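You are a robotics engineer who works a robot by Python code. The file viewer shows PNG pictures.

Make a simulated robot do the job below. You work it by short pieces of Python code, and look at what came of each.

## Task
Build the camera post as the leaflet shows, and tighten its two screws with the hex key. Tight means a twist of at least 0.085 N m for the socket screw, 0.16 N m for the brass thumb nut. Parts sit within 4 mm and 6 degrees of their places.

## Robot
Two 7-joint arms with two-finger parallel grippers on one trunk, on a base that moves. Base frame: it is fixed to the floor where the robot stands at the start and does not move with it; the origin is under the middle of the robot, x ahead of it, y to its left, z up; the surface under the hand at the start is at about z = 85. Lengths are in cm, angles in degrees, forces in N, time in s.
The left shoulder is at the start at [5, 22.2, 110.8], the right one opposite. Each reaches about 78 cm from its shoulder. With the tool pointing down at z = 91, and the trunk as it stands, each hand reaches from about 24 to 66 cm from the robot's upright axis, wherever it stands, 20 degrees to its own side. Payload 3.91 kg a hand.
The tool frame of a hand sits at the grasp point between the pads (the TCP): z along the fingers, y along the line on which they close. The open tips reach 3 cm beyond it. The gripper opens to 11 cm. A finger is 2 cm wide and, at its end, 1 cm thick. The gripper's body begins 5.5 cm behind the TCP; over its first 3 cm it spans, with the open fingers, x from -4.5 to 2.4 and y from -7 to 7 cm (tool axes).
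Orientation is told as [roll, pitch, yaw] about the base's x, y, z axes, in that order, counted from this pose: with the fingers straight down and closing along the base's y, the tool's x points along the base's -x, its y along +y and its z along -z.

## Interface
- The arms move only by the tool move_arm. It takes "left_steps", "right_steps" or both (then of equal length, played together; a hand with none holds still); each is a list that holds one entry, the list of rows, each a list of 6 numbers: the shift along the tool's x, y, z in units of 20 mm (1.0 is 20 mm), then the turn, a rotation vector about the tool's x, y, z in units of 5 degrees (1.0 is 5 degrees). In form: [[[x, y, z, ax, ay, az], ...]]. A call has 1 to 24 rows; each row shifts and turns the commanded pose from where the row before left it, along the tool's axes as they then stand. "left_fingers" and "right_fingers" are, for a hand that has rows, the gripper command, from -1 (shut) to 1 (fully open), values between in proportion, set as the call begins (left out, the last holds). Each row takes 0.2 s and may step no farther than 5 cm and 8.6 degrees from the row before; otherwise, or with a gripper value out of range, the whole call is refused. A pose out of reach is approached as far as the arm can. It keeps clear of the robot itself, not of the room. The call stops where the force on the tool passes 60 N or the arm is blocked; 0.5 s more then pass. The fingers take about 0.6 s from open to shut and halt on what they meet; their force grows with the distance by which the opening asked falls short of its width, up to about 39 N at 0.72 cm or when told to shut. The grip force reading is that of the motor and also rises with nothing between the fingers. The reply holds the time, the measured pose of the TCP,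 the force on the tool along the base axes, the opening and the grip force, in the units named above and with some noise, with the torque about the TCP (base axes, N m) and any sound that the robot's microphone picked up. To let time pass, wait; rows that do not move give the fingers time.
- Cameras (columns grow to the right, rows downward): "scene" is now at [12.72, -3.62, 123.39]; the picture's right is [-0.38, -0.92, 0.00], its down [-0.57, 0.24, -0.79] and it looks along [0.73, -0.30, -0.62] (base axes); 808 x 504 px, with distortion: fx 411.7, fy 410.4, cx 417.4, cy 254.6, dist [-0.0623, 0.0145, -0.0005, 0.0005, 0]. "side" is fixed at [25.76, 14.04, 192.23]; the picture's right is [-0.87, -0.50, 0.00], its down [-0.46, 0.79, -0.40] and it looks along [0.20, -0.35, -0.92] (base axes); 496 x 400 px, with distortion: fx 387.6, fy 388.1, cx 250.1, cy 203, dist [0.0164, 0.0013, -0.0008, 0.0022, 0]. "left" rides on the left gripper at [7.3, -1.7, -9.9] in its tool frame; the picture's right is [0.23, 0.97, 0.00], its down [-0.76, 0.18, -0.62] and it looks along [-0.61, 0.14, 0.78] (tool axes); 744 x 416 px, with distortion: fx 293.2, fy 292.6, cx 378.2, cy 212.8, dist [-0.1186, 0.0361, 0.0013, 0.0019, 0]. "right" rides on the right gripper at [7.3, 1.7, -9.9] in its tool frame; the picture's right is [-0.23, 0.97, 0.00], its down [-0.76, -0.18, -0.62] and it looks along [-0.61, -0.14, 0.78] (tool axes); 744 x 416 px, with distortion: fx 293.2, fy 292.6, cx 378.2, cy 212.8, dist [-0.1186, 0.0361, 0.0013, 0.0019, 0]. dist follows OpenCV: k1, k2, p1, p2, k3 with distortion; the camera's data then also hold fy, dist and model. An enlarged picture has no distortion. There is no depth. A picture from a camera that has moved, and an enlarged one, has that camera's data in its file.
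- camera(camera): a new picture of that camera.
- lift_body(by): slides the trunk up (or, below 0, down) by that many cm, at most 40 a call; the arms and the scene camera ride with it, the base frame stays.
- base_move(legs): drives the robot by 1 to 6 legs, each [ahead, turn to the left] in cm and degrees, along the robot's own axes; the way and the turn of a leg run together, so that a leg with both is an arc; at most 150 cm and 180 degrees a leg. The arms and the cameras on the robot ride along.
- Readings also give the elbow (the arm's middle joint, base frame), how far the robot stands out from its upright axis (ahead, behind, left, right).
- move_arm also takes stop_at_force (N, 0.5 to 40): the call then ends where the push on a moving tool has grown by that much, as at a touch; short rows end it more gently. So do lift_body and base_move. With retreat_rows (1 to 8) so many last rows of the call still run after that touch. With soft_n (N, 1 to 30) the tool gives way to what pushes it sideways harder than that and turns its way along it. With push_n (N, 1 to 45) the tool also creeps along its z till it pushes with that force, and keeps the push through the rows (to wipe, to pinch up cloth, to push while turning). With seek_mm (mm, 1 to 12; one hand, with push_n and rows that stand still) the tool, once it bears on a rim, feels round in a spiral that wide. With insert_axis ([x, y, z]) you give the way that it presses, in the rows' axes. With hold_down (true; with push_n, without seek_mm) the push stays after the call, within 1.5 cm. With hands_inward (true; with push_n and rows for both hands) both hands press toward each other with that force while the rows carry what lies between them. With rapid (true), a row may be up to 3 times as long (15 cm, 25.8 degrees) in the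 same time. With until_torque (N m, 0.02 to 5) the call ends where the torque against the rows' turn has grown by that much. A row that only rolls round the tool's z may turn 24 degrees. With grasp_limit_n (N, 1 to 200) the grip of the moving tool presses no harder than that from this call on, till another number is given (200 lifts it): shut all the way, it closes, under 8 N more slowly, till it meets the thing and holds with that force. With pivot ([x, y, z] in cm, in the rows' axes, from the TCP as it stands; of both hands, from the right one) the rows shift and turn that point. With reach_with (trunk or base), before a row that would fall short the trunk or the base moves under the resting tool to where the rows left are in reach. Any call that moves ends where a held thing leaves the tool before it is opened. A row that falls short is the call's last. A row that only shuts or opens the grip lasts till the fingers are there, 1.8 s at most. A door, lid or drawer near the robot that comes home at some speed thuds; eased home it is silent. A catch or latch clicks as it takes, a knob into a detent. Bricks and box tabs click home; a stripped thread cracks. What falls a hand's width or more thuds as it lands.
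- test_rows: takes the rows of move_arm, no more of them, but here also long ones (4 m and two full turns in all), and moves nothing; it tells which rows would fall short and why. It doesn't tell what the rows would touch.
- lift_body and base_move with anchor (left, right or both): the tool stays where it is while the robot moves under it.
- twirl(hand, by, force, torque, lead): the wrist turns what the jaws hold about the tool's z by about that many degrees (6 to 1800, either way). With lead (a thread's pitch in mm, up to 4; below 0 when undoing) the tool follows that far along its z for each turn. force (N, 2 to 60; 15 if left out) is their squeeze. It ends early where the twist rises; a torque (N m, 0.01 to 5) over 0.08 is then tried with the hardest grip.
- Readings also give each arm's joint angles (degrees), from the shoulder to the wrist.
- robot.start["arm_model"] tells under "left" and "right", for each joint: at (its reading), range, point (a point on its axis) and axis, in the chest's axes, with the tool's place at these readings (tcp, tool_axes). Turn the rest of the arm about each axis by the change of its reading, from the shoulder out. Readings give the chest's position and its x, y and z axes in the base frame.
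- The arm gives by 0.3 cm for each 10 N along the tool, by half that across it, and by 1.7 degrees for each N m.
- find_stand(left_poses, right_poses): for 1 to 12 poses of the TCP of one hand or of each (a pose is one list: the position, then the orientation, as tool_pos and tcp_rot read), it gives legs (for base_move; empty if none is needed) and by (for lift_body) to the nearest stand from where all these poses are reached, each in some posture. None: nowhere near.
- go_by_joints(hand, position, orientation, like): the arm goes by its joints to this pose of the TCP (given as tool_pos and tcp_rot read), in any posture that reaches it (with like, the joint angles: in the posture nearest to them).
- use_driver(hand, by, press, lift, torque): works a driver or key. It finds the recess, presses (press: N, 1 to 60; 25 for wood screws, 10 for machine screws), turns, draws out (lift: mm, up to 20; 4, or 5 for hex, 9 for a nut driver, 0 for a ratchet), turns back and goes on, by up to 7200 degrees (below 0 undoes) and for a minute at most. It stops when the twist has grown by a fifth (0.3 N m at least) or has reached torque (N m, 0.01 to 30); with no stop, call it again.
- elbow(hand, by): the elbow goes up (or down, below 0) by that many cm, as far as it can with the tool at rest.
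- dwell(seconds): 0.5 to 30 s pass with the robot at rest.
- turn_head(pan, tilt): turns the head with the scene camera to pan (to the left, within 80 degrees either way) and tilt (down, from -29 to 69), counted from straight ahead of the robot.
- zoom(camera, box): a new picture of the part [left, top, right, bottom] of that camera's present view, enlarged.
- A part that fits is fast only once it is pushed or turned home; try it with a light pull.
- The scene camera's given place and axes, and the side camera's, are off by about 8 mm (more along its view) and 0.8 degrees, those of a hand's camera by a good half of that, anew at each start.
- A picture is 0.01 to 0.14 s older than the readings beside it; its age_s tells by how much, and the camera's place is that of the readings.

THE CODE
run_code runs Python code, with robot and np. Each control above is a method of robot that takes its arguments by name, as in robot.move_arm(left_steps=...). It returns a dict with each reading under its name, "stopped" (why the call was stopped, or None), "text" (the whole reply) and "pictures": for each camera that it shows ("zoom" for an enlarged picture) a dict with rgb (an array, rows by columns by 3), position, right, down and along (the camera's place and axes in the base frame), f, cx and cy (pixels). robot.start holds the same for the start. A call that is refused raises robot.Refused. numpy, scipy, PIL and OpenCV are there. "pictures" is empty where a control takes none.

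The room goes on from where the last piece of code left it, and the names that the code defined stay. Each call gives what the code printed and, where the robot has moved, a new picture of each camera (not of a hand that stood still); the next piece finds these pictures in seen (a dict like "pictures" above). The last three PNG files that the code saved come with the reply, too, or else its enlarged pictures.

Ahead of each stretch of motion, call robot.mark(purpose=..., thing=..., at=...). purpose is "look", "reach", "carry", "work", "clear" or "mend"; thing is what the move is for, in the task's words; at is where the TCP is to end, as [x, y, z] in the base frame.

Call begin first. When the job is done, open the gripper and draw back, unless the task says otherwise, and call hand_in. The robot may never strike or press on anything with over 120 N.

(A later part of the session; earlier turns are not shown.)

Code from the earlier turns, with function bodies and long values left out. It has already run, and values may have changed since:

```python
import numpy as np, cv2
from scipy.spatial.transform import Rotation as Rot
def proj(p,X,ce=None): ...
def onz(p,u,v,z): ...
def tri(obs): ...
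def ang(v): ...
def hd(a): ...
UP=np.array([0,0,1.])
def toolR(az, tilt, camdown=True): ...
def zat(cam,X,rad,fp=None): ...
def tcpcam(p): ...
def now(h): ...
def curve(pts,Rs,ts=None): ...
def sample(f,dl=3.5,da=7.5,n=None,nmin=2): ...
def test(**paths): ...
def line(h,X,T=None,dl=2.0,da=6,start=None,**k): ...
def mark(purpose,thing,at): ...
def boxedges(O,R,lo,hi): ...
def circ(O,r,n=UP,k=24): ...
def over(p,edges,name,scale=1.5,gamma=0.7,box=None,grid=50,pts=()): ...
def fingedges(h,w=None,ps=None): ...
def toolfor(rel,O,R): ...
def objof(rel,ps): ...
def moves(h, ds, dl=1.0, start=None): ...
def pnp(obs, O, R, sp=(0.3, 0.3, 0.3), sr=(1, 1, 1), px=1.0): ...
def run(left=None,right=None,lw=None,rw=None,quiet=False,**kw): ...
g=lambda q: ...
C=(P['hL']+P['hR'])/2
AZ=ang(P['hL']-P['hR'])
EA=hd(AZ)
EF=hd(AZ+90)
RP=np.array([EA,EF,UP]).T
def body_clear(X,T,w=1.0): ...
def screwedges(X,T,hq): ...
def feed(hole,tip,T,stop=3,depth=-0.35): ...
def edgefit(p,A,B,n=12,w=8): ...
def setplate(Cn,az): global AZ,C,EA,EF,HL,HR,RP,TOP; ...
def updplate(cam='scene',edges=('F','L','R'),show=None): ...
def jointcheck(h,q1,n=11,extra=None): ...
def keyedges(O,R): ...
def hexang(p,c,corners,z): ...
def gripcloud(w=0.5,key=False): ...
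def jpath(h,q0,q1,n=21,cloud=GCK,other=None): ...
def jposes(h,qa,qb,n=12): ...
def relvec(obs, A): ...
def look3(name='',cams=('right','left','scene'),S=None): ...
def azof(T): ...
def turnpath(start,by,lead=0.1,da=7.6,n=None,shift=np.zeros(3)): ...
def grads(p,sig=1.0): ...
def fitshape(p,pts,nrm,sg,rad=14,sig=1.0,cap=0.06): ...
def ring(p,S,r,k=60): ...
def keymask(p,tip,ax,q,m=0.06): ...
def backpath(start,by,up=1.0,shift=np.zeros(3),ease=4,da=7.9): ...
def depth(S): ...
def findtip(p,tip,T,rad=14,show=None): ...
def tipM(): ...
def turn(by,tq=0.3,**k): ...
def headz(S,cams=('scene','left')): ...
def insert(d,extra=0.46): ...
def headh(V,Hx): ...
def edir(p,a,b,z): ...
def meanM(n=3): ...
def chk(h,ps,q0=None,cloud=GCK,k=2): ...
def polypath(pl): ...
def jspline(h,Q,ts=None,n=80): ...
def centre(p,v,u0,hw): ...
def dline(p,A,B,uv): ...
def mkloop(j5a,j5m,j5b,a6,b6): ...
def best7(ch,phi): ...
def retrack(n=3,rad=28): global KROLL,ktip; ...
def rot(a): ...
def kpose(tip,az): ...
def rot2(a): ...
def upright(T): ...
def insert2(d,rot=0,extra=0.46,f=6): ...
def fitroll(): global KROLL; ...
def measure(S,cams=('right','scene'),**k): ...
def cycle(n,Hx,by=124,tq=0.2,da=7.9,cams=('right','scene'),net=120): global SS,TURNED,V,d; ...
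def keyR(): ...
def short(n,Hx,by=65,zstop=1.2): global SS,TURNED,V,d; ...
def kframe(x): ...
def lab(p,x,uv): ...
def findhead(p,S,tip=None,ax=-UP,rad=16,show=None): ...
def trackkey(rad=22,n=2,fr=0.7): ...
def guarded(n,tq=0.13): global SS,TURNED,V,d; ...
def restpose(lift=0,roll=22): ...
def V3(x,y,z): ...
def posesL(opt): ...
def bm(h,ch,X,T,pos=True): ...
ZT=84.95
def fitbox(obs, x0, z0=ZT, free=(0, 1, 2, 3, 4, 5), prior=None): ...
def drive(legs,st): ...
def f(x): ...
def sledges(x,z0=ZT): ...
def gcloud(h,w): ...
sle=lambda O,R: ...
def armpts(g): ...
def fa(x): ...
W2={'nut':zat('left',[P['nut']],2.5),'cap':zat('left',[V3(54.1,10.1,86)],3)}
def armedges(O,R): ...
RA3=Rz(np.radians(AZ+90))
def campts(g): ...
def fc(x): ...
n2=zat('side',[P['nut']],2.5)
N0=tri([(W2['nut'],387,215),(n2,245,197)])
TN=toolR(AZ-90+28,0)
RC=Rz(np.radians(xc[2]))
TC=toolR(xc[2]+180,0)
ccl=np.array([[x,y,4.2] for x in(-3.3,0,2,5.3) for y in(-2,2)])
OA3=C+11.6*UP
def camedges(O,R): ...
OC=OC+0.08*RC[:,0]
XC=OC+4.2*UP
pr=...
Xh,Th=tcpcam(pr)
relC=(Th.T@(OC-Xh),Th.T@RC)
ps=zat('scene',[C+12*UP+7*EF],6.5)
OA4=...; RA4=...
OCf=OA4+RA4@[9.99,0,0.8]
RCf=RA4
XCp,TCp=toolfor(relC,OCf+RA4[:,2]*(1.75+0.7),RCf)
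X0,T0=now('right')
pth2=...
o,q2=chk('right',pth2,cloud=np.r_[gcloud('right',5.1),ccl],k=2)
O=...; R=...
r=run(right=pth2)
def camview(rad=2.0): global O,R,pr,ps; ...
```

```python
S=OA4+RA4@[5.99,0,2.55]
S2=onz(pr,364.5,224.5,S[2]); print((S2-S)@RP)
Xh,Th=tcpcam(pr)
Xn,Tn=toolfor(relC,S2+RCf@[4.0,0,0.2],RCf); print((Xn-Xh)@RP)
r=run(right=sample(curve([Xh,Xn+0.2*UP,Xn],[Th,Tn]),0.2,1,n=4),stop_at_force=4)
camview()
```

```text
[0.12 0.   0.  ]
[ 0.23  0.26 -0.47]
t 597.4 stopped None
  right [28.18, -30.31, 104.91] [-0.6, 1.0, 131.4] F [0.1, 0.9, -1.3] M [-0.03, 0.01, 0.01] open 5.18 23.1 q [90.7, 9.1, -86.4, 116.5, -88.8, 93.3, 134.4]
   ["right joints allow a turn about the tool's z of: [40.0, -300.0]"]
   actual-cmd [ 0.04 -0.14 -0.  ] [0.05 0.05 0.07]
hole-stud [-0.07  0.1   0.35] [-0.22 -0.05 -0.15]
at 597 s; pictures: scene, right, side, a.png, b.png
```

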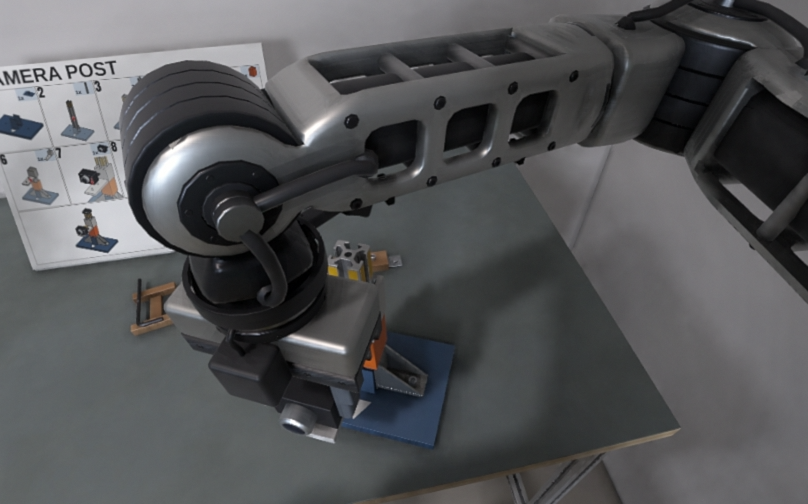

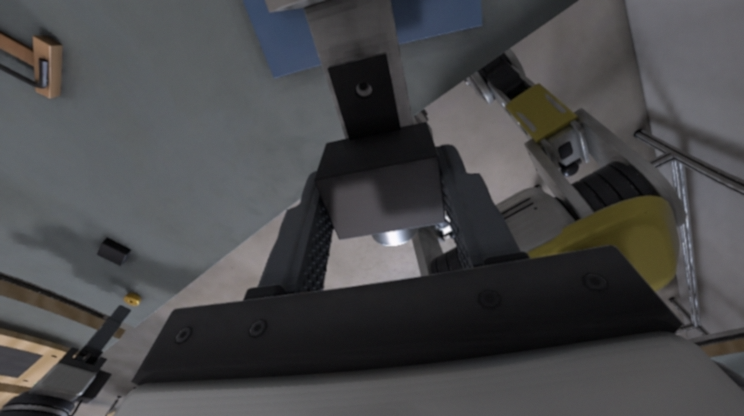

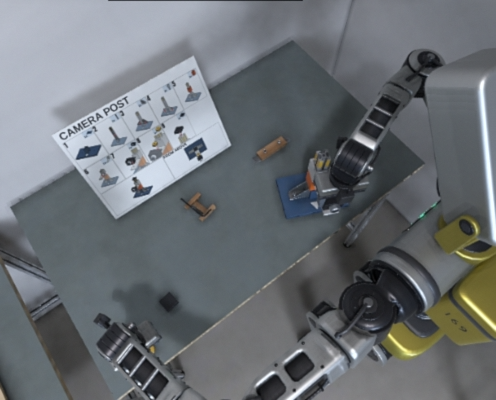

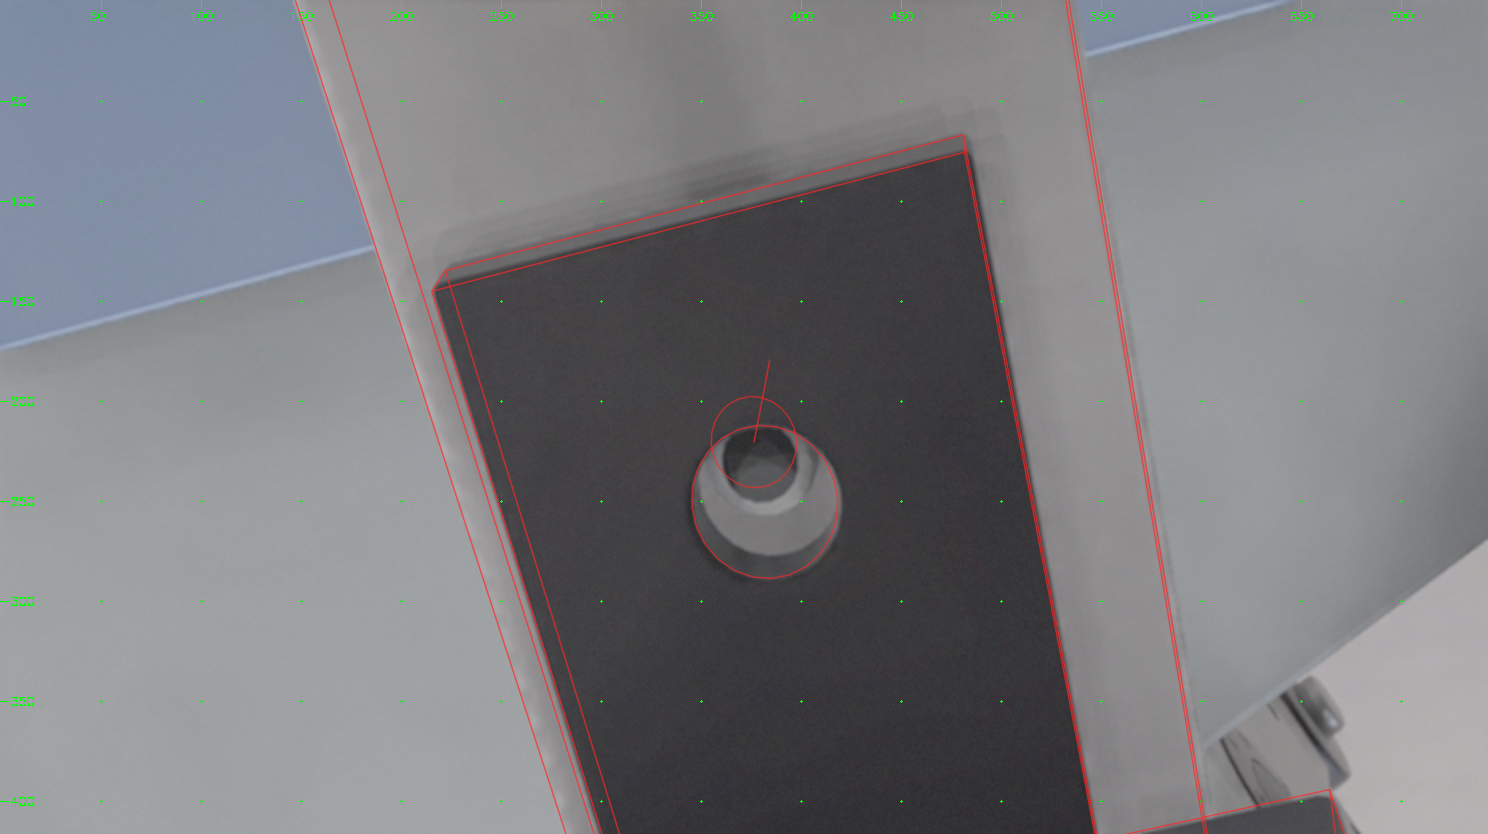

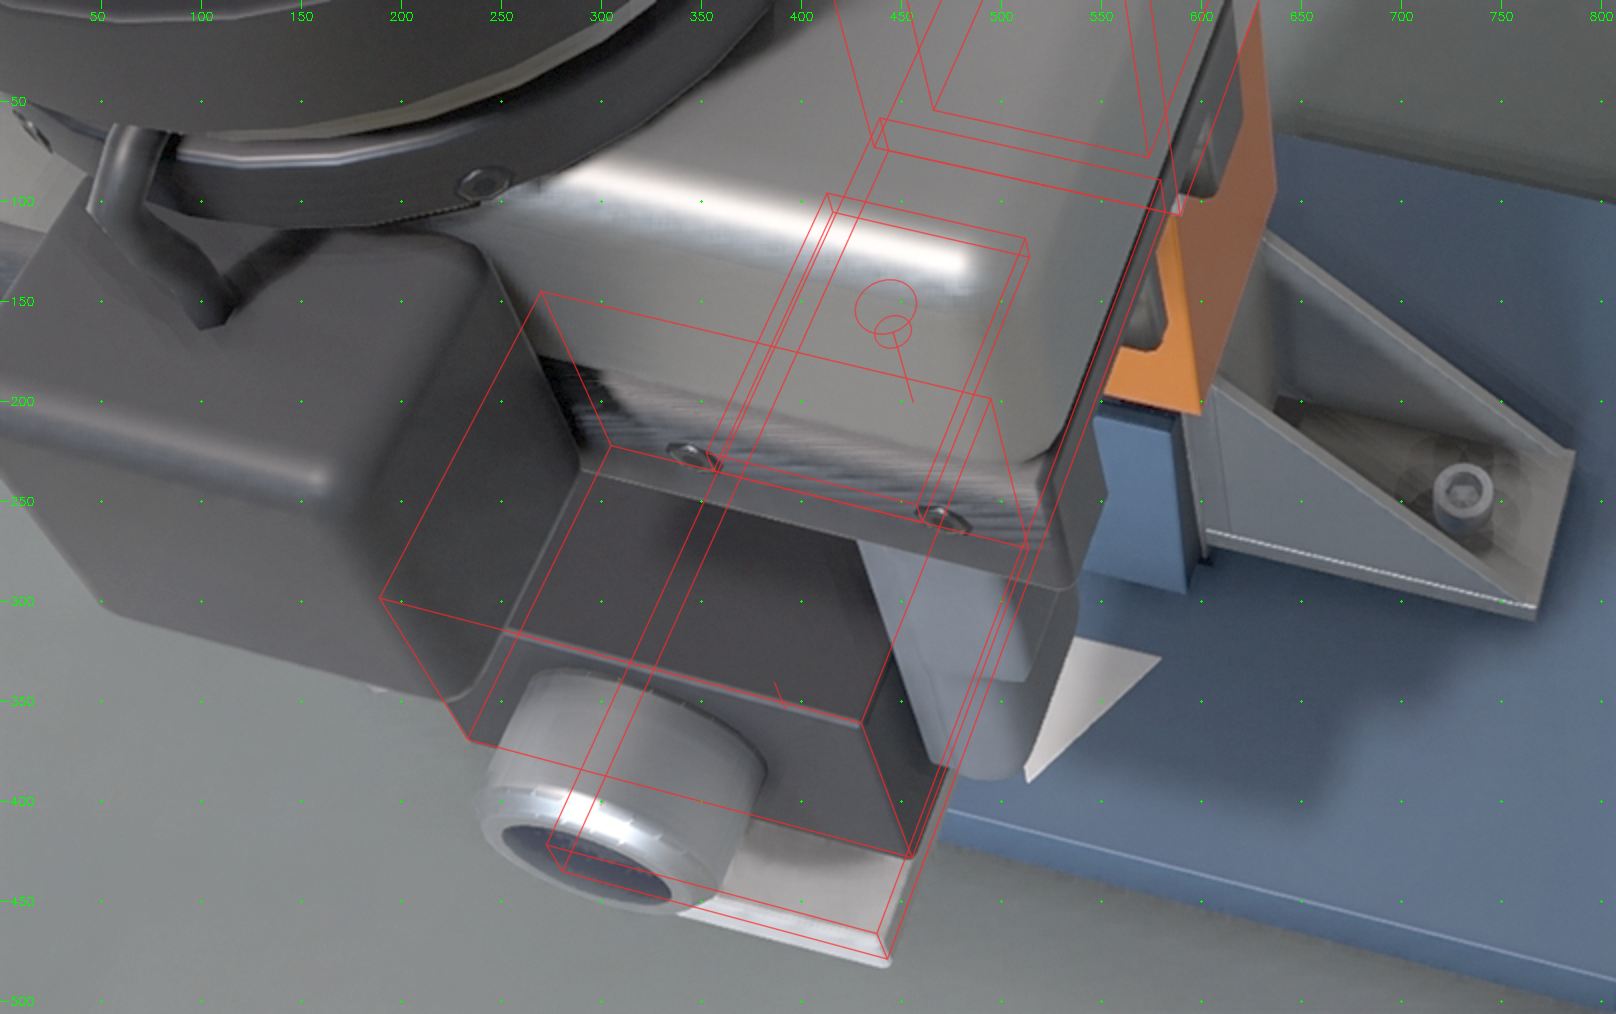

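```python
S2=onz(pr,379.5,231,S[2]); d=(S2-(O+R@[-4,0,0])); print(d@RP); d[2]=0
r=run(right=moves('right',[d-0.2*UP,-2.3*RCf[:,2]],0.2),stop_at_force=5)
camview()
```

```text
[ 0.07  0.   -0.35]
t 600.8 stopped stopped in row 14 (right hand): the force on the tool changed by as much as was asked; the commanded pose now lies on the row's line, as far along as the tool got
  right [28.3, -30.16, 102.89] [-0.4, 1.1, 131.3] F [0.2, -0.1, 0.3] M [-0.08, 0.0, 0.02] open 5.18 22.5 q [88.8, 8.9, -88.9, 116.3, -91.8, 91.7, 134.3]
   ["right joints allow a turn about the tool's z of: [40.0, -300.0]", "stopped in row 14 (right hand): the force on the tool changed by as much as was asked; the commanded pose now lies on the row's line, as far along as the tool got"]
hole-stud [ 0.09  0.07 -1.74] [-0.41 -0.09 -0.11]
at 601 s; pictures: scene, right, side, a.png, b.png
```

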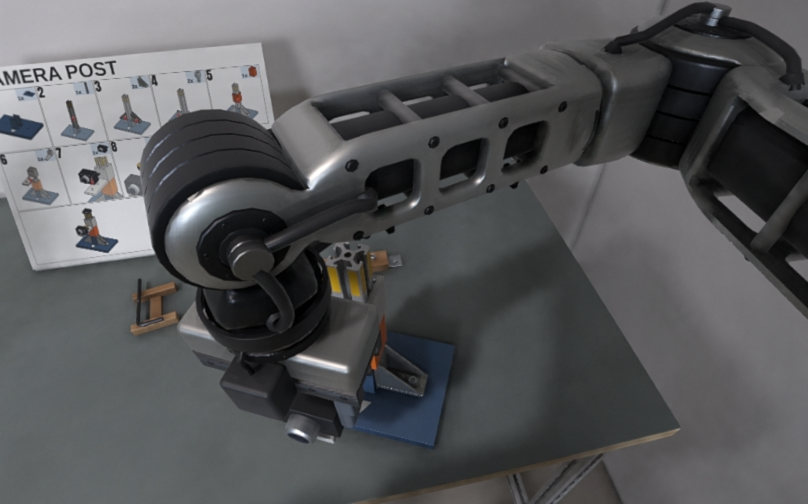

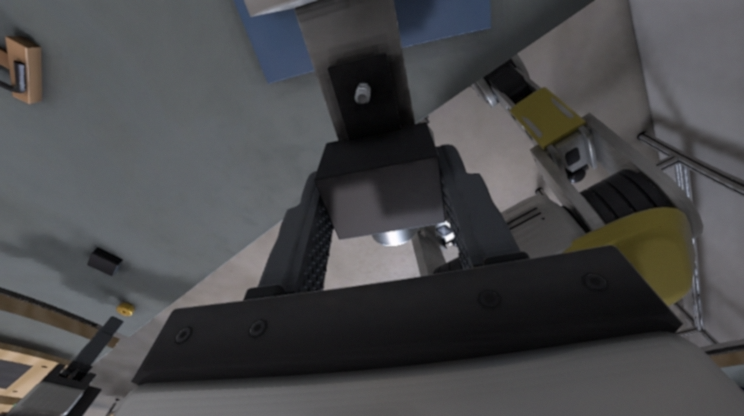

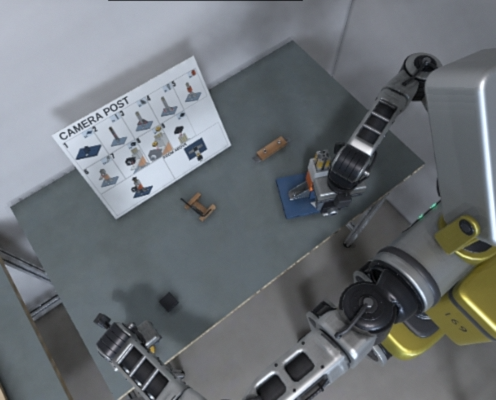

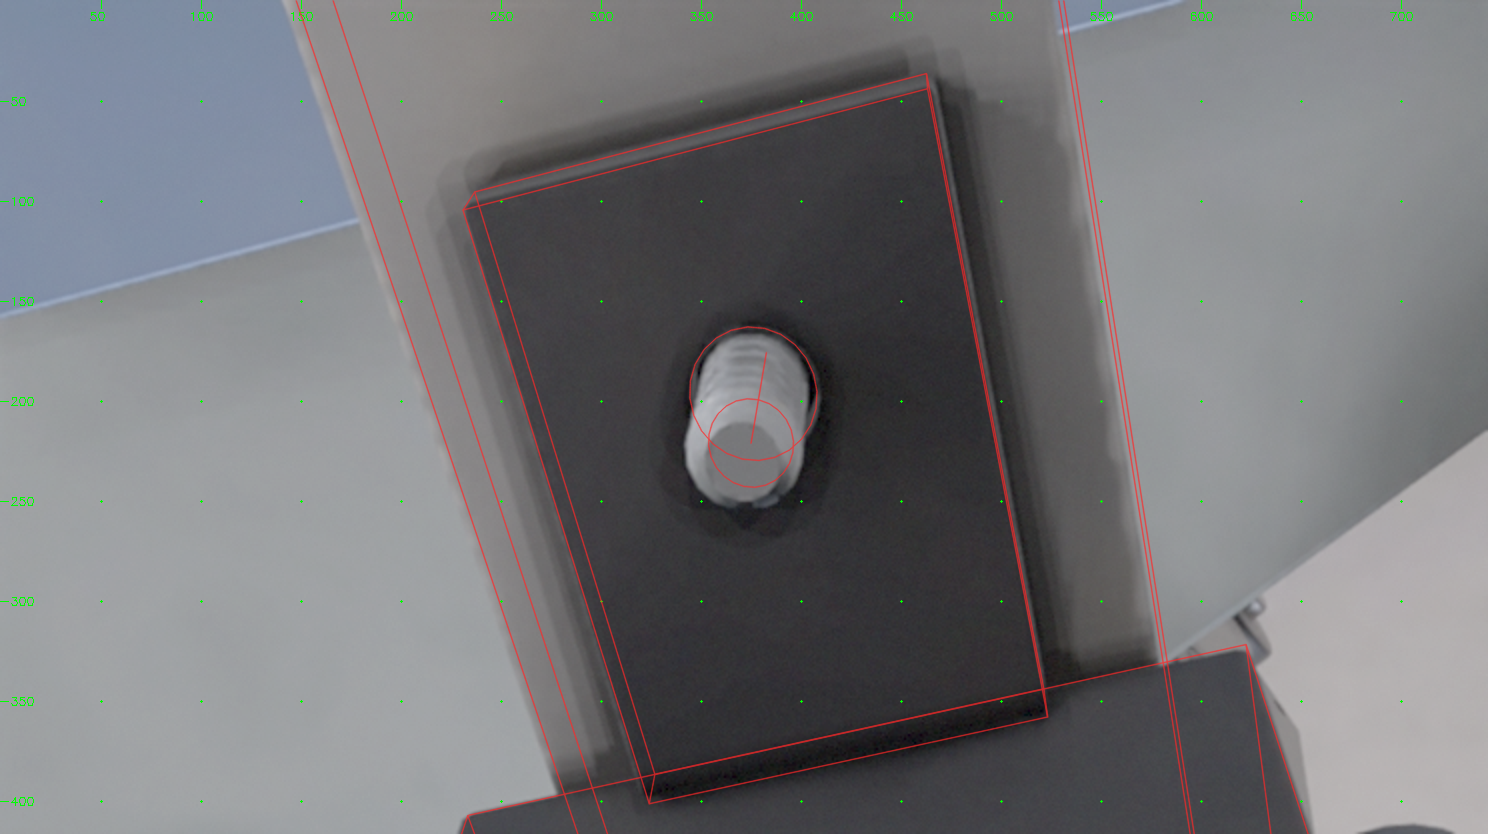

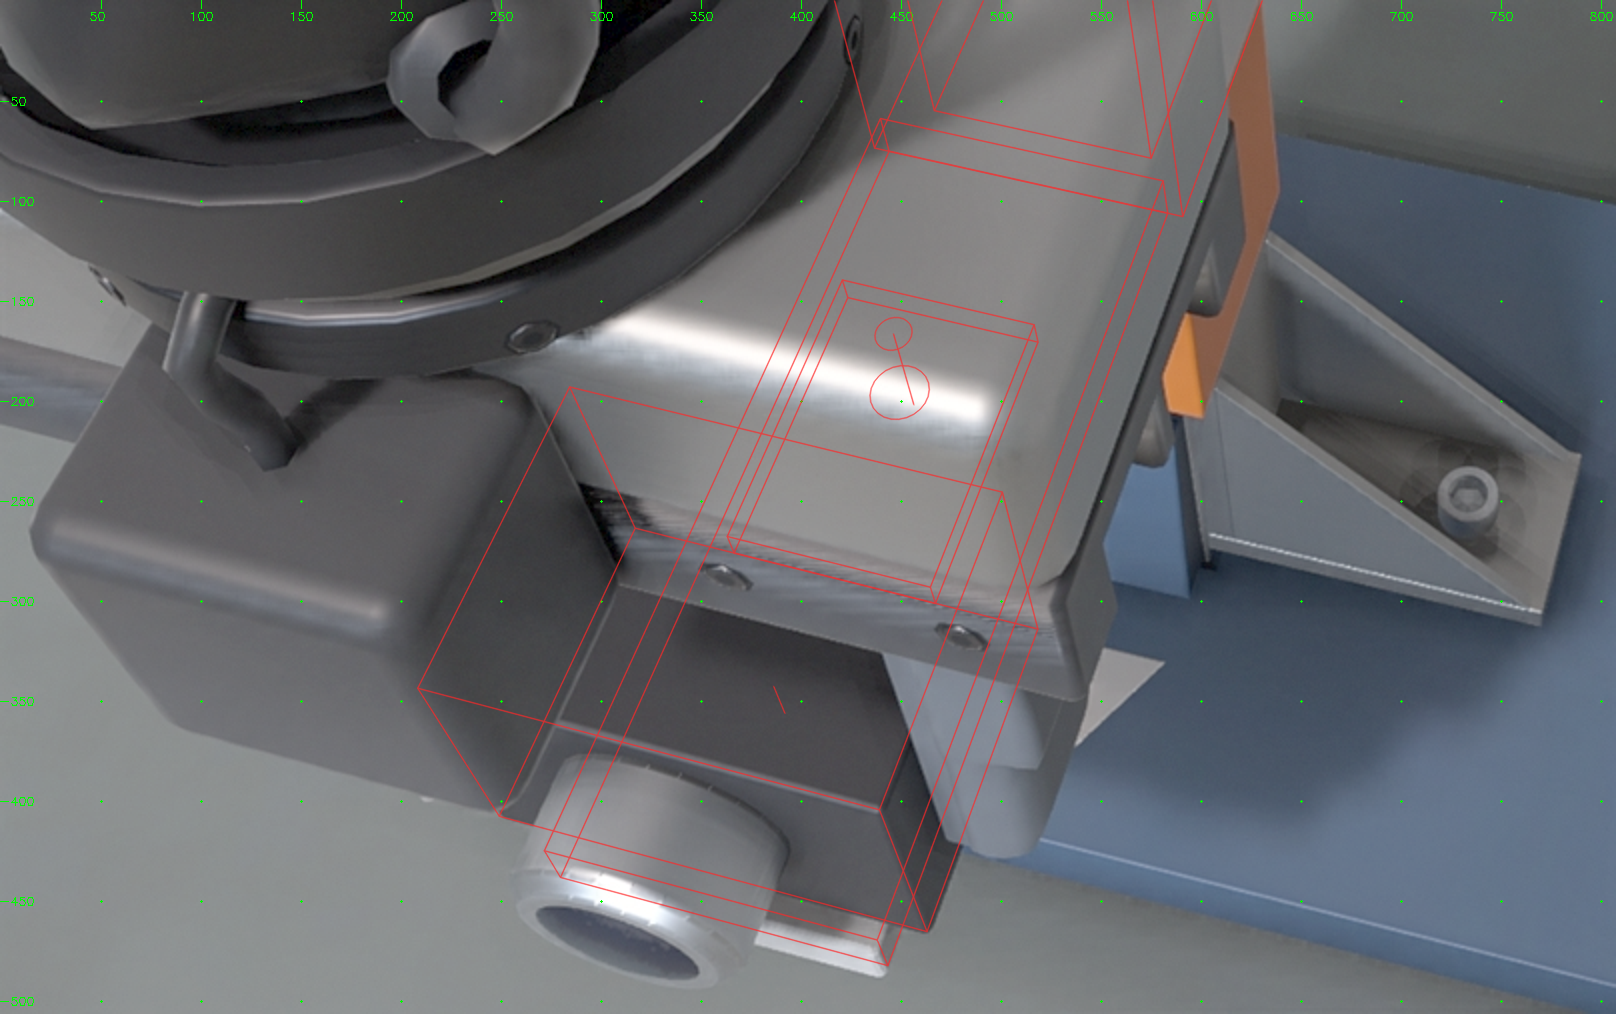

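```python
X0,T0=now('right')
tip=C+RP@[-7.2,-4.3,0]
TH=toolR(272,15); XH=tip-3*TH[:,2]+0.25*UP; preH=XH-2.0*TH[:,2]
pthH=sample(curve([X0,X0+9*UP,X0+10*UP-10*EA,C+RP@[-14,-4,19],preH-7*TH[:,2],preH],[T0,T0,TH,TH],[0,0.15,0.85,1]),2.5,6)
print(len(pthH)); o,qH=chk('right',pthH,cloud=gcloud('right',6.6),k=1); print(test(right=pthH))
for X,T in pthH[:8]: print(np.round((X+3*T[:,2]-C)@RP,1))
# clearance between the two hands while the nut is turned
cr=XH+gcloud('right',0)@TH.T
wr=np.array([XH-z*TH[:,2] for z in(15,19,22)])
Sx=OA4+RA4@[5.99,0,0]
for a in(-32,0,32):
    T=toolR(AZ-90+a,0); cl=V3(Sx[0],Sx[1],102.6)+gcloud('left',3.3)@T.T
    print(a,np.linalg.norm(cl[:,None]-cr[None],axis=2).min(),np.linalg.norm(cl[:,None]-wr[None],axis=2).min())
```

```text
17
   0 [ 89   9 -89 116 -92  91 134] err 0.0 tcp [ 28. -30. 103.] E [ 24. -59. 121.] post 3.9 fore 15.2 zmin 99.7
   1 [ 91   9 -89 116 -90  91 134] err 0.0 tcp [ 28. -30. 104.] E [ 24. -59. 122.] post 4.9 fore 16.2 zmin 100.8
   2 [ 94  10 -87 117 -86  92 134] err 0.0 tcp [ 28. -31. 106.] E [ 23. -59. 124.] post 7.3 fore 18.4 zmin 103.1
   3 [ 97  13 -85 120 -82  92 135] err 0.0 tcp [ 27. -32. 108.] E [ 23. -60. 126.] post 7.2 fore 20.3 zmin 105.0
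   4 [ 98  19 -84 123 -79  92 137] err 0.0 tcp [ 26. -34. 109.] E [ 21. -63. 126.] post 5.9 fore 21.5 zmin 106.0
   5 [ 98  25 -83 125 -77  91 138] err 0.0 tcp [ 26. -36. 109.] E [ 19. -65. 126.] post 4.2 fore 21.7 zmin 106.1
   6 [ 97  31 -83 126 -78  90 138] err 0.0 tcp [ 26. -39. 109.] E [ 17. -67. 125.] post 2.7 fore 21.3 zmin 105.5
   7 [ 95  36 -84 127 -79  89 136] err 0.0 tcp [ 26. -41. 108.] E [ 15. -69. 124.] post 2.9 fore 20.7 zmin 104.6
   8 [ 93  40 -85 126 -80  88 134] err 0.0 tcp [ 27. -43. 107.] E [ 13. -70. 123.] post 3.2 fore 20.0 zmin 103.3
   9 [ 90  43 -86 124 -82  86 133] err 0.0 tcp [ 28. -44. 105.] E [ 12. -71. 122.] post 3.8 fore 19.1 zmin 101.8
   10 [ 88  45 -87 122 -84  84 131] err 0.0 tcp [ 28. -46. 103.] E [ 11. -72. 121.] post 4.1 fore 18.1 zmin 100.1
   11 [ 85  46 -88 119 -85  82 130] err 0.0 tcp [ 29. -47. 101.] E [ 10. -72. 120.] post 4.8 fore 17.2 zmin 98.2
   12 [ 83  47 -89 116 -87  79 130] err 0.0 tcp [ 30. -48.  99.] E [ 10. -72. 119.] post 5.1 fore 16.3 zmin 96.2
   13 [ 80  46 -90 113 -88  76 131] err 0.0 tcp [ 31. -48.  97.] E [ 10. -72. 118.] post 5.2 fore 15.4 zmin 94.0
   14 [ 78  44 -92 110 -90  74 130] err 0.0 tcp [ 32. -48.  95.] E [ 11. -71. 117.] post 5.0 fore 14.2 zmin 91.7
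   15 [ 76  43 -93 107 -92  71 130] err 0.0 tcp [ 33. -47.  93.] E [ 11. -71. 116.] post 4.6 fore 13.0 zmin 89.4
   16 [ 75  42 -94 107 -94  70 130] err 0.0 tcp [ 33. -47.  92.] E [ 11. -71. 115.] post 4.3 fore 12.5 zmin 88.4
every row is in reach
[ 0.1 10.2 13.3]
[ 0.1 10.2 14.4]
[-0.6 10.1 16.7]
[-1.9  9.7 18.6]
[-3.8  8.8 19.7]
[-5.7  7.4 19.8]
[-7.2  5.8 19.3]
[-8.4  4.  18.4]
-32 5.830267659920308 9.000974239791814
0 8.486855458631721 12.130852791589335
32 8.151333697199075 12.046752768994645
at 601 s; pictures: scene, side
```

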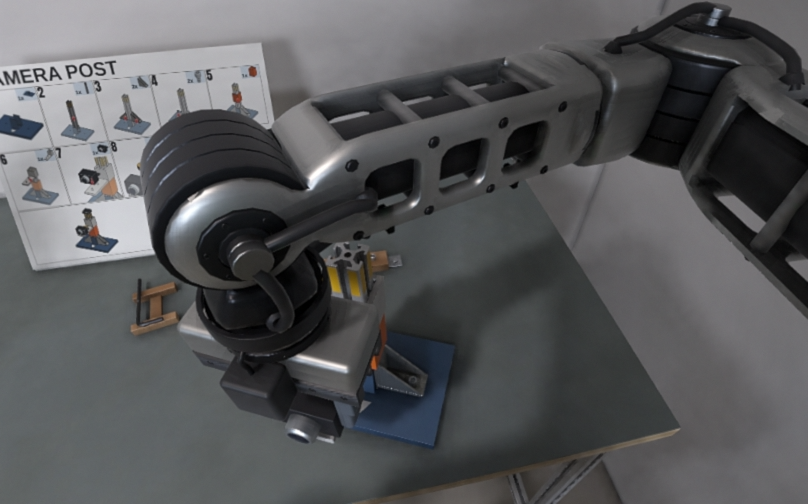

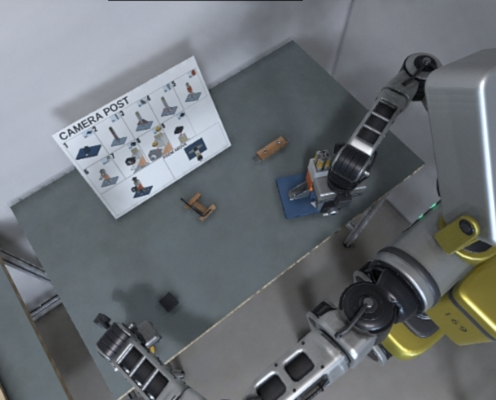

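```python
TH=Rot.from_rotvec(np.radians(22)*np.cross(UP,hd(255))).as_matrix()@toolR(275,0); print(TH[:,2],ang(-TH[:,2]))
XH=tip-3*TH[:,2]+0.35*UP; preH=XH-1.6*TH[:,2]
pthH=sample(curve([X0,X0+8*UP,X0+11*UP-2*EA,X0+9*UP-15*EA,C+RP@[-17,-4,18],preH-7*TH[:,2],preH],[T0,T0,TH,TH],[0,0.15,0.85,1]),2.5,6)
o,qH=chk('right',pthH,cloud=gcloud('right',6.6),k=3); tt=test(right=pthH); print(tt,o[:,0].min())
cr=XH+gcloud('right',0)@TH.T; wr=np.array([XH-z*TH[:,2] for z in(15,19,22)])
T=toolR(AZ-90-32,0); cl=V3(Sx[0],Sx[1],102.6)+gcloud('left',3.3)@T.T
print(np.linalg.norm(cl[:,None]-cr[None],axis=2).min(),np.linalg.norm(cl[:,None]-wr[None],axis=2).min())
assert 'every row' in tt and o[:,0].min()>2.5
mark('clear','black camera',pthH[4][0])
r=run(right=[[0.]*6]*2,rw=6.8,quiet=True)
r=run(right=pthH[:5],quiet=True)
mark('reach','base plate',XH)
r=run(right=pthH[4:],rw=0.3)
pr=zat('right',[tip],4); over(pr,fingedges('right',ps=tcpcam(pr))+boxedges(C,RP,[-9.5,-6.5,-1.5],[9.5,6.5,0]),'a.png',1.5,0.7,pts=[tip])
ps=zat('scene',[C+12*UP+7*EF],6.5); over(ps,armedges(OA4,RA4)+camedges(OCf,RCf),'b.png',2,0.6)
```

```text
[ 0.1   0.36 -0.93] -105.0
   0 [ 89   9 -89 116 -92  91 134] err 0.0 tcp [ 28. -30. 103.] E [ 24. -59. 121.] post 3.9 fore 15.2 zmin 99.7
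   3 [ 98  11 -85 118 -81  93 135] err 0.0 tcp [ 27. -31. 108.] E [ 23. -59. 126.] post 7.8 fore 20.5 zmin 105.4
   6 [ 97  29 -80 129 -76  89 141] err 0.0 tcp [ 25. -37. 110.] E [ 17. -67. 125.] post 4.8 fore 23.2 zmin 106.9
   9 [ 90  47 -81 133 -80  84 135] err 0.0 tcp [ 24. -43. 107.] E [ 10. -72. 122.] post 5.1 fore 22.4 zmin 103.6
   12 [ 82  56 -84 127 -85  77 126] err 0.0 tcp [ 27. -48. 102.] E [  5. -74. 119.] post 6.2 fore 20.6 zmin 98.6
   15 [ 74  54 -87 117 -90  67 123] err 0.0 tcp [ 30. -49.  96.] E [  6. -73. 117.] post 6.7 fore 18.2 zmin 92.7
   18 [ 69  48 -90 110 -95  62 123] err 0.0 tcp [ 32. -48.  91.] E [  8. -72. 114.] post 5.6 fore 15.2 zmin 87.4
every row is in reach 3.862543923821775
8.571931816564746 11.58666095429317
t 606.3 stopped None
  right [31.89, -47.82, 91.05] [-7.8, -20.6, 96.3] F [-0.7, -0.2, -0.5] M [0.01, 0.0, -0.02] open 0.37 0.1 q [63.7, 48.2, -83.2, 110.2, -97.3, 66.2, 122.0]
   ["right joints allow a turn about the tool's z of: [50.0, -290.0]"]
   actual-cmd [-0.17  0.02 -0.01] [ 0.21  0.01 -0.04]
at 606 s; pictures: scene, right, side, a.png, b.png
```

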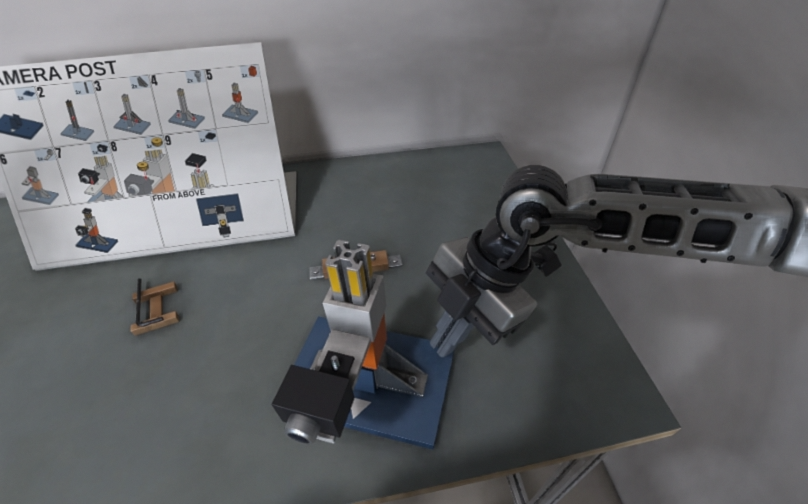

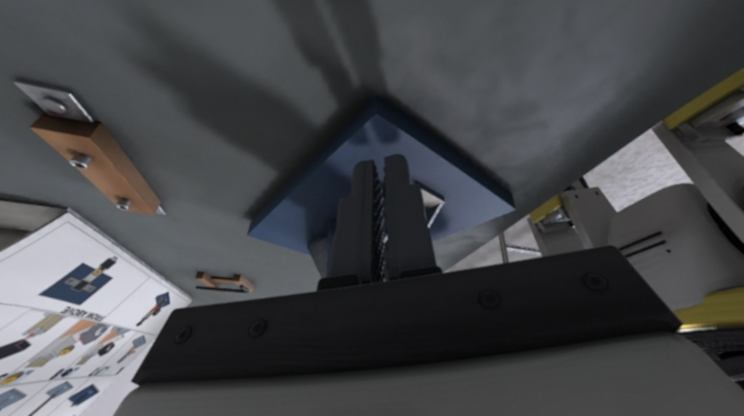

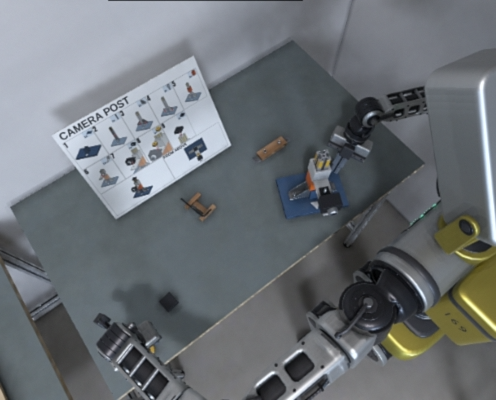

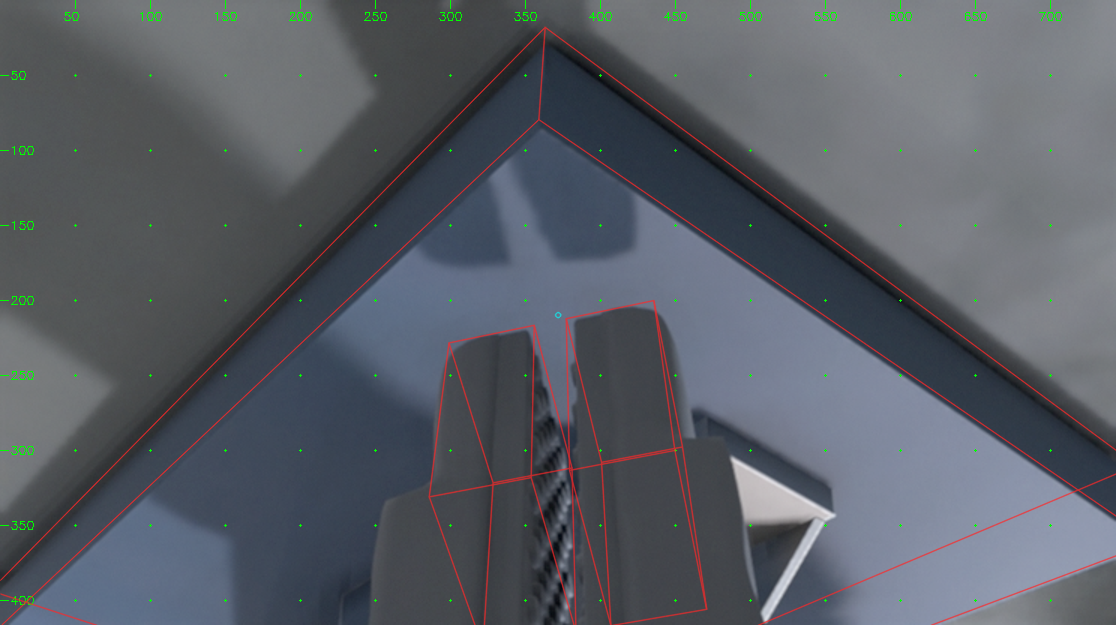

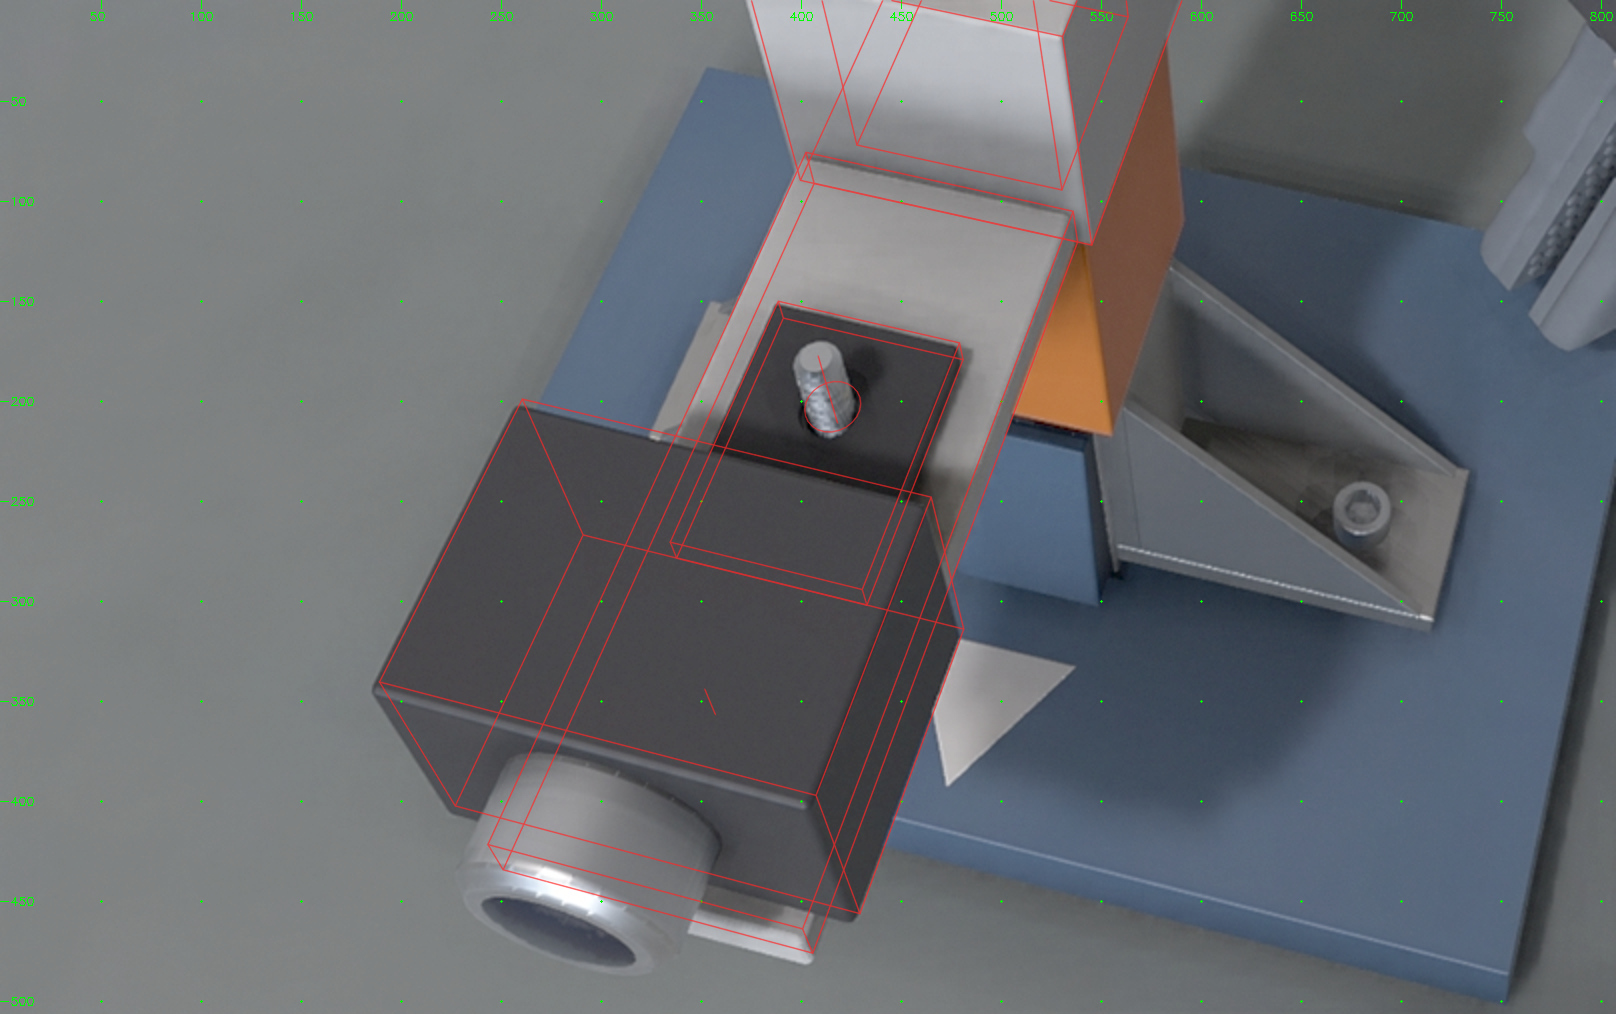

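```python
mark('work','base plate',XH)
r=run(right=moves('right',[1.2*TH[:,2]+0.2*hd(75),-1.0*UP],0.25),stop_at_force=3)
ax=list(np.round(now('right')[1].T@(-UP),3))
try:
    r=run(right=[[0.]*6]*3,push_n=12,hold_down=True,insert_axis=[float(a) for a in ax])
except robot.Refused as e:
    print('refused',e)
print(r['text'])
```

```text
t 608.5 stopped stopped in row 9 (right hand): the force on the tool changed by as much as was asked; the commanded pose now lies on the row's line, as far along as the tool got
  right [32.17, -47.04, 89.81] [-7.7, -20.7, 96.2] F [-0.1, -0.4, 0.3] M [-0.05, 0.0, 0.01] open 0.38 0.2 q [62.4, 46.7, -83.9, 109.0, -99.0, 65.1, 122.5]
   ["right joints allow a turn about the tool's z of: [50.0, -290.0]", "stopped in row 9 (right hand): the force on the tool changed by as much as was asked; the commanded pose now lies on the row's line, as far along as the tool got"]
t 609.3 stopped None
  right [32.17, -47.05, 89.79] [-7.7, -20.8, 96.3] F [-2.6, -1.0, 12.6] M [-0.03, 0.22, 0.06] open 0.38 0.6 q [62.2, 46.7, -83.8, 108.8, -98.9, 65.0, 122.2]
   ["right joints allow a turn about the tool's z of: [50.0, -290.0]"]
time: 609.3
left_tool_pos: [51.6, 22.46, 92.01]
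left_tcp_rot: [0.4, -0.1, 159.5]
left_wrist_force: [0.6, -0.3, 0.6]
left_mean force: [0.07, -0.24, 0.29]
left_ft_torque: [0.0, 0.02, -0.01]
left_opening: 4.61
left_grasp_force: 0.3
left_joint angles: [76.0, 92.8, -98.1, 79.0, -84.5, 68.7, -13.9]
left_elbow: [24.78, 23.64, 121.37]
right_tool_pos: [32.17, -47.05, 89.79]
right_tcp_rot: [-7.7, -20.8, 96.3]
right_wrist_force: [-2.6, -1.0, 12.6]
right_mean force: [-2.0, -1.02, 9.99]
right_still pressing with: 12
right_ft_torque: [-0.03, 0.22, 0.06]
right_opening: 0.38
right_grasp_force: 0.6
right_joint angles: [62.2, 46.7, -83.8, 108.8, -98.9, 65.0, 122.2]
right_elbow: [7.66, -71.38, 111.85]
right joints allow a turn about the tool's z of: [50.0, -290.0]
trunk travel left (down, up): [-45.9, 2.3]
robot x, y, heading: [0.28, -22.71, -21.8]
stands out: [44.8, 29.3, 66.4, 48.8]
chest position: [0.6, -22.6, 121.74]
chest axes: [[0.9299, -0.3677, 0.001], [0.3677, 0.9299, -0.0001], [-0.0009, 0.0004, 1.0]]
head pan, tilt: [-13.0, 45.7]
at 609 s; pictures: scene, right, side
```

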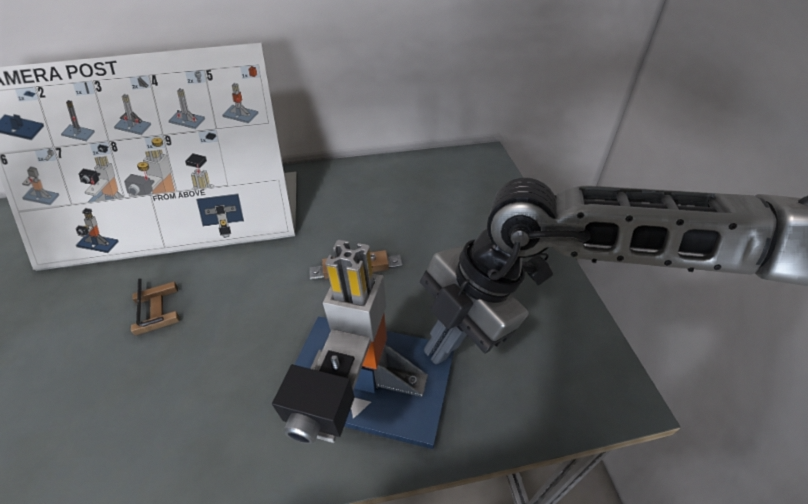

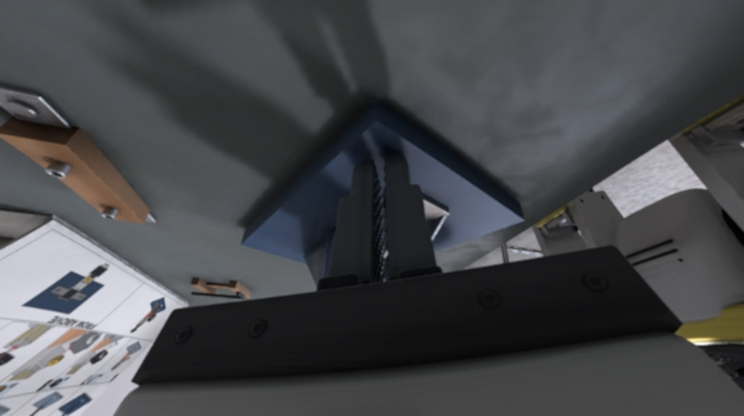

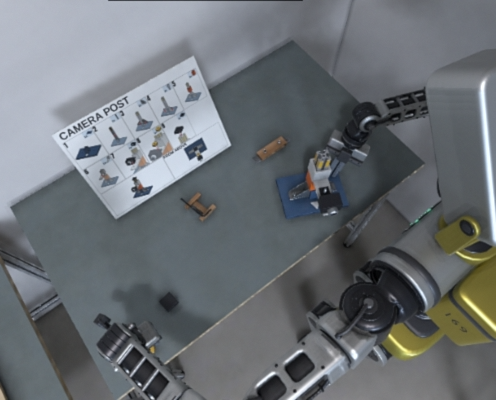

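```python
pn=zat('left',[N0],2.0)
def nutc(p,S,r=1.27,rh=0.385,rad=20):
    q,n,t=ring(p,S,rh); o,sc=fitshape(p,q,n,np.zeros(len(q)),rad,1.0,0.06); uv=proj(p,S)+o
    return uv,sc
uv,sc=nutc(pn,N0); print(uv,sc)
N1=tri([(W2['nut'],387,215),(W2['nut2'],376.5,215.5),(n2,245,197)]); print(N1,onz(pn,*uv,N1[2]),onz(W2['nut2'],376.5,215.5,N1[2]))
N1=onz(W2['nut2'],376.5,215.5,86.33)
XN=V3(N1[0],N1[1],ZT+3.33)
mark('reach','brass thumb nut',XN)
r=run(left=line('left',XN,TN,1.0),lw=3.8,stop_at_force=5)
pn=zat('left',[N1],2.0); Xh,Th=tcpcam(pn); print(Xh-XN)
over(pn,circ(N1,1.3)+circ(N1-.9*UP,1.33)+circ(N1,.38)+fingedges('left',ps=(Xh,Th)),'a.png',2,0.8,pts=[Xh+Th[:,2]*(Xh[2]-N1[2])])
```

```text
[371.73 214.85] 0.8437199960184499
[51.53 22.53 86.34] [51.51 22.55 86.34] [51.49 22.52 86.34]
t 611.3 stopped None
  left [51.57, 22.44, 88.34] [0.1, 0.0, 159.9] F [0.1, -0.5, -0.4] M [0.02, -0.02, -0.01] open 3.8 0.1 q [71.8, 90.0, -101.1, 76.2, -82.3, 61.6, -14.2]
   ["left joints allow a turn about the tool's z of: [150.0, -180.0]"]
   actual-cmd [-0.01 -0.07 -0.46] [-0.15  0.43 -0.25]
[-0.01  0.07 -0.1 ]
at 611 s; pictures: scene, left, side, a.png
```

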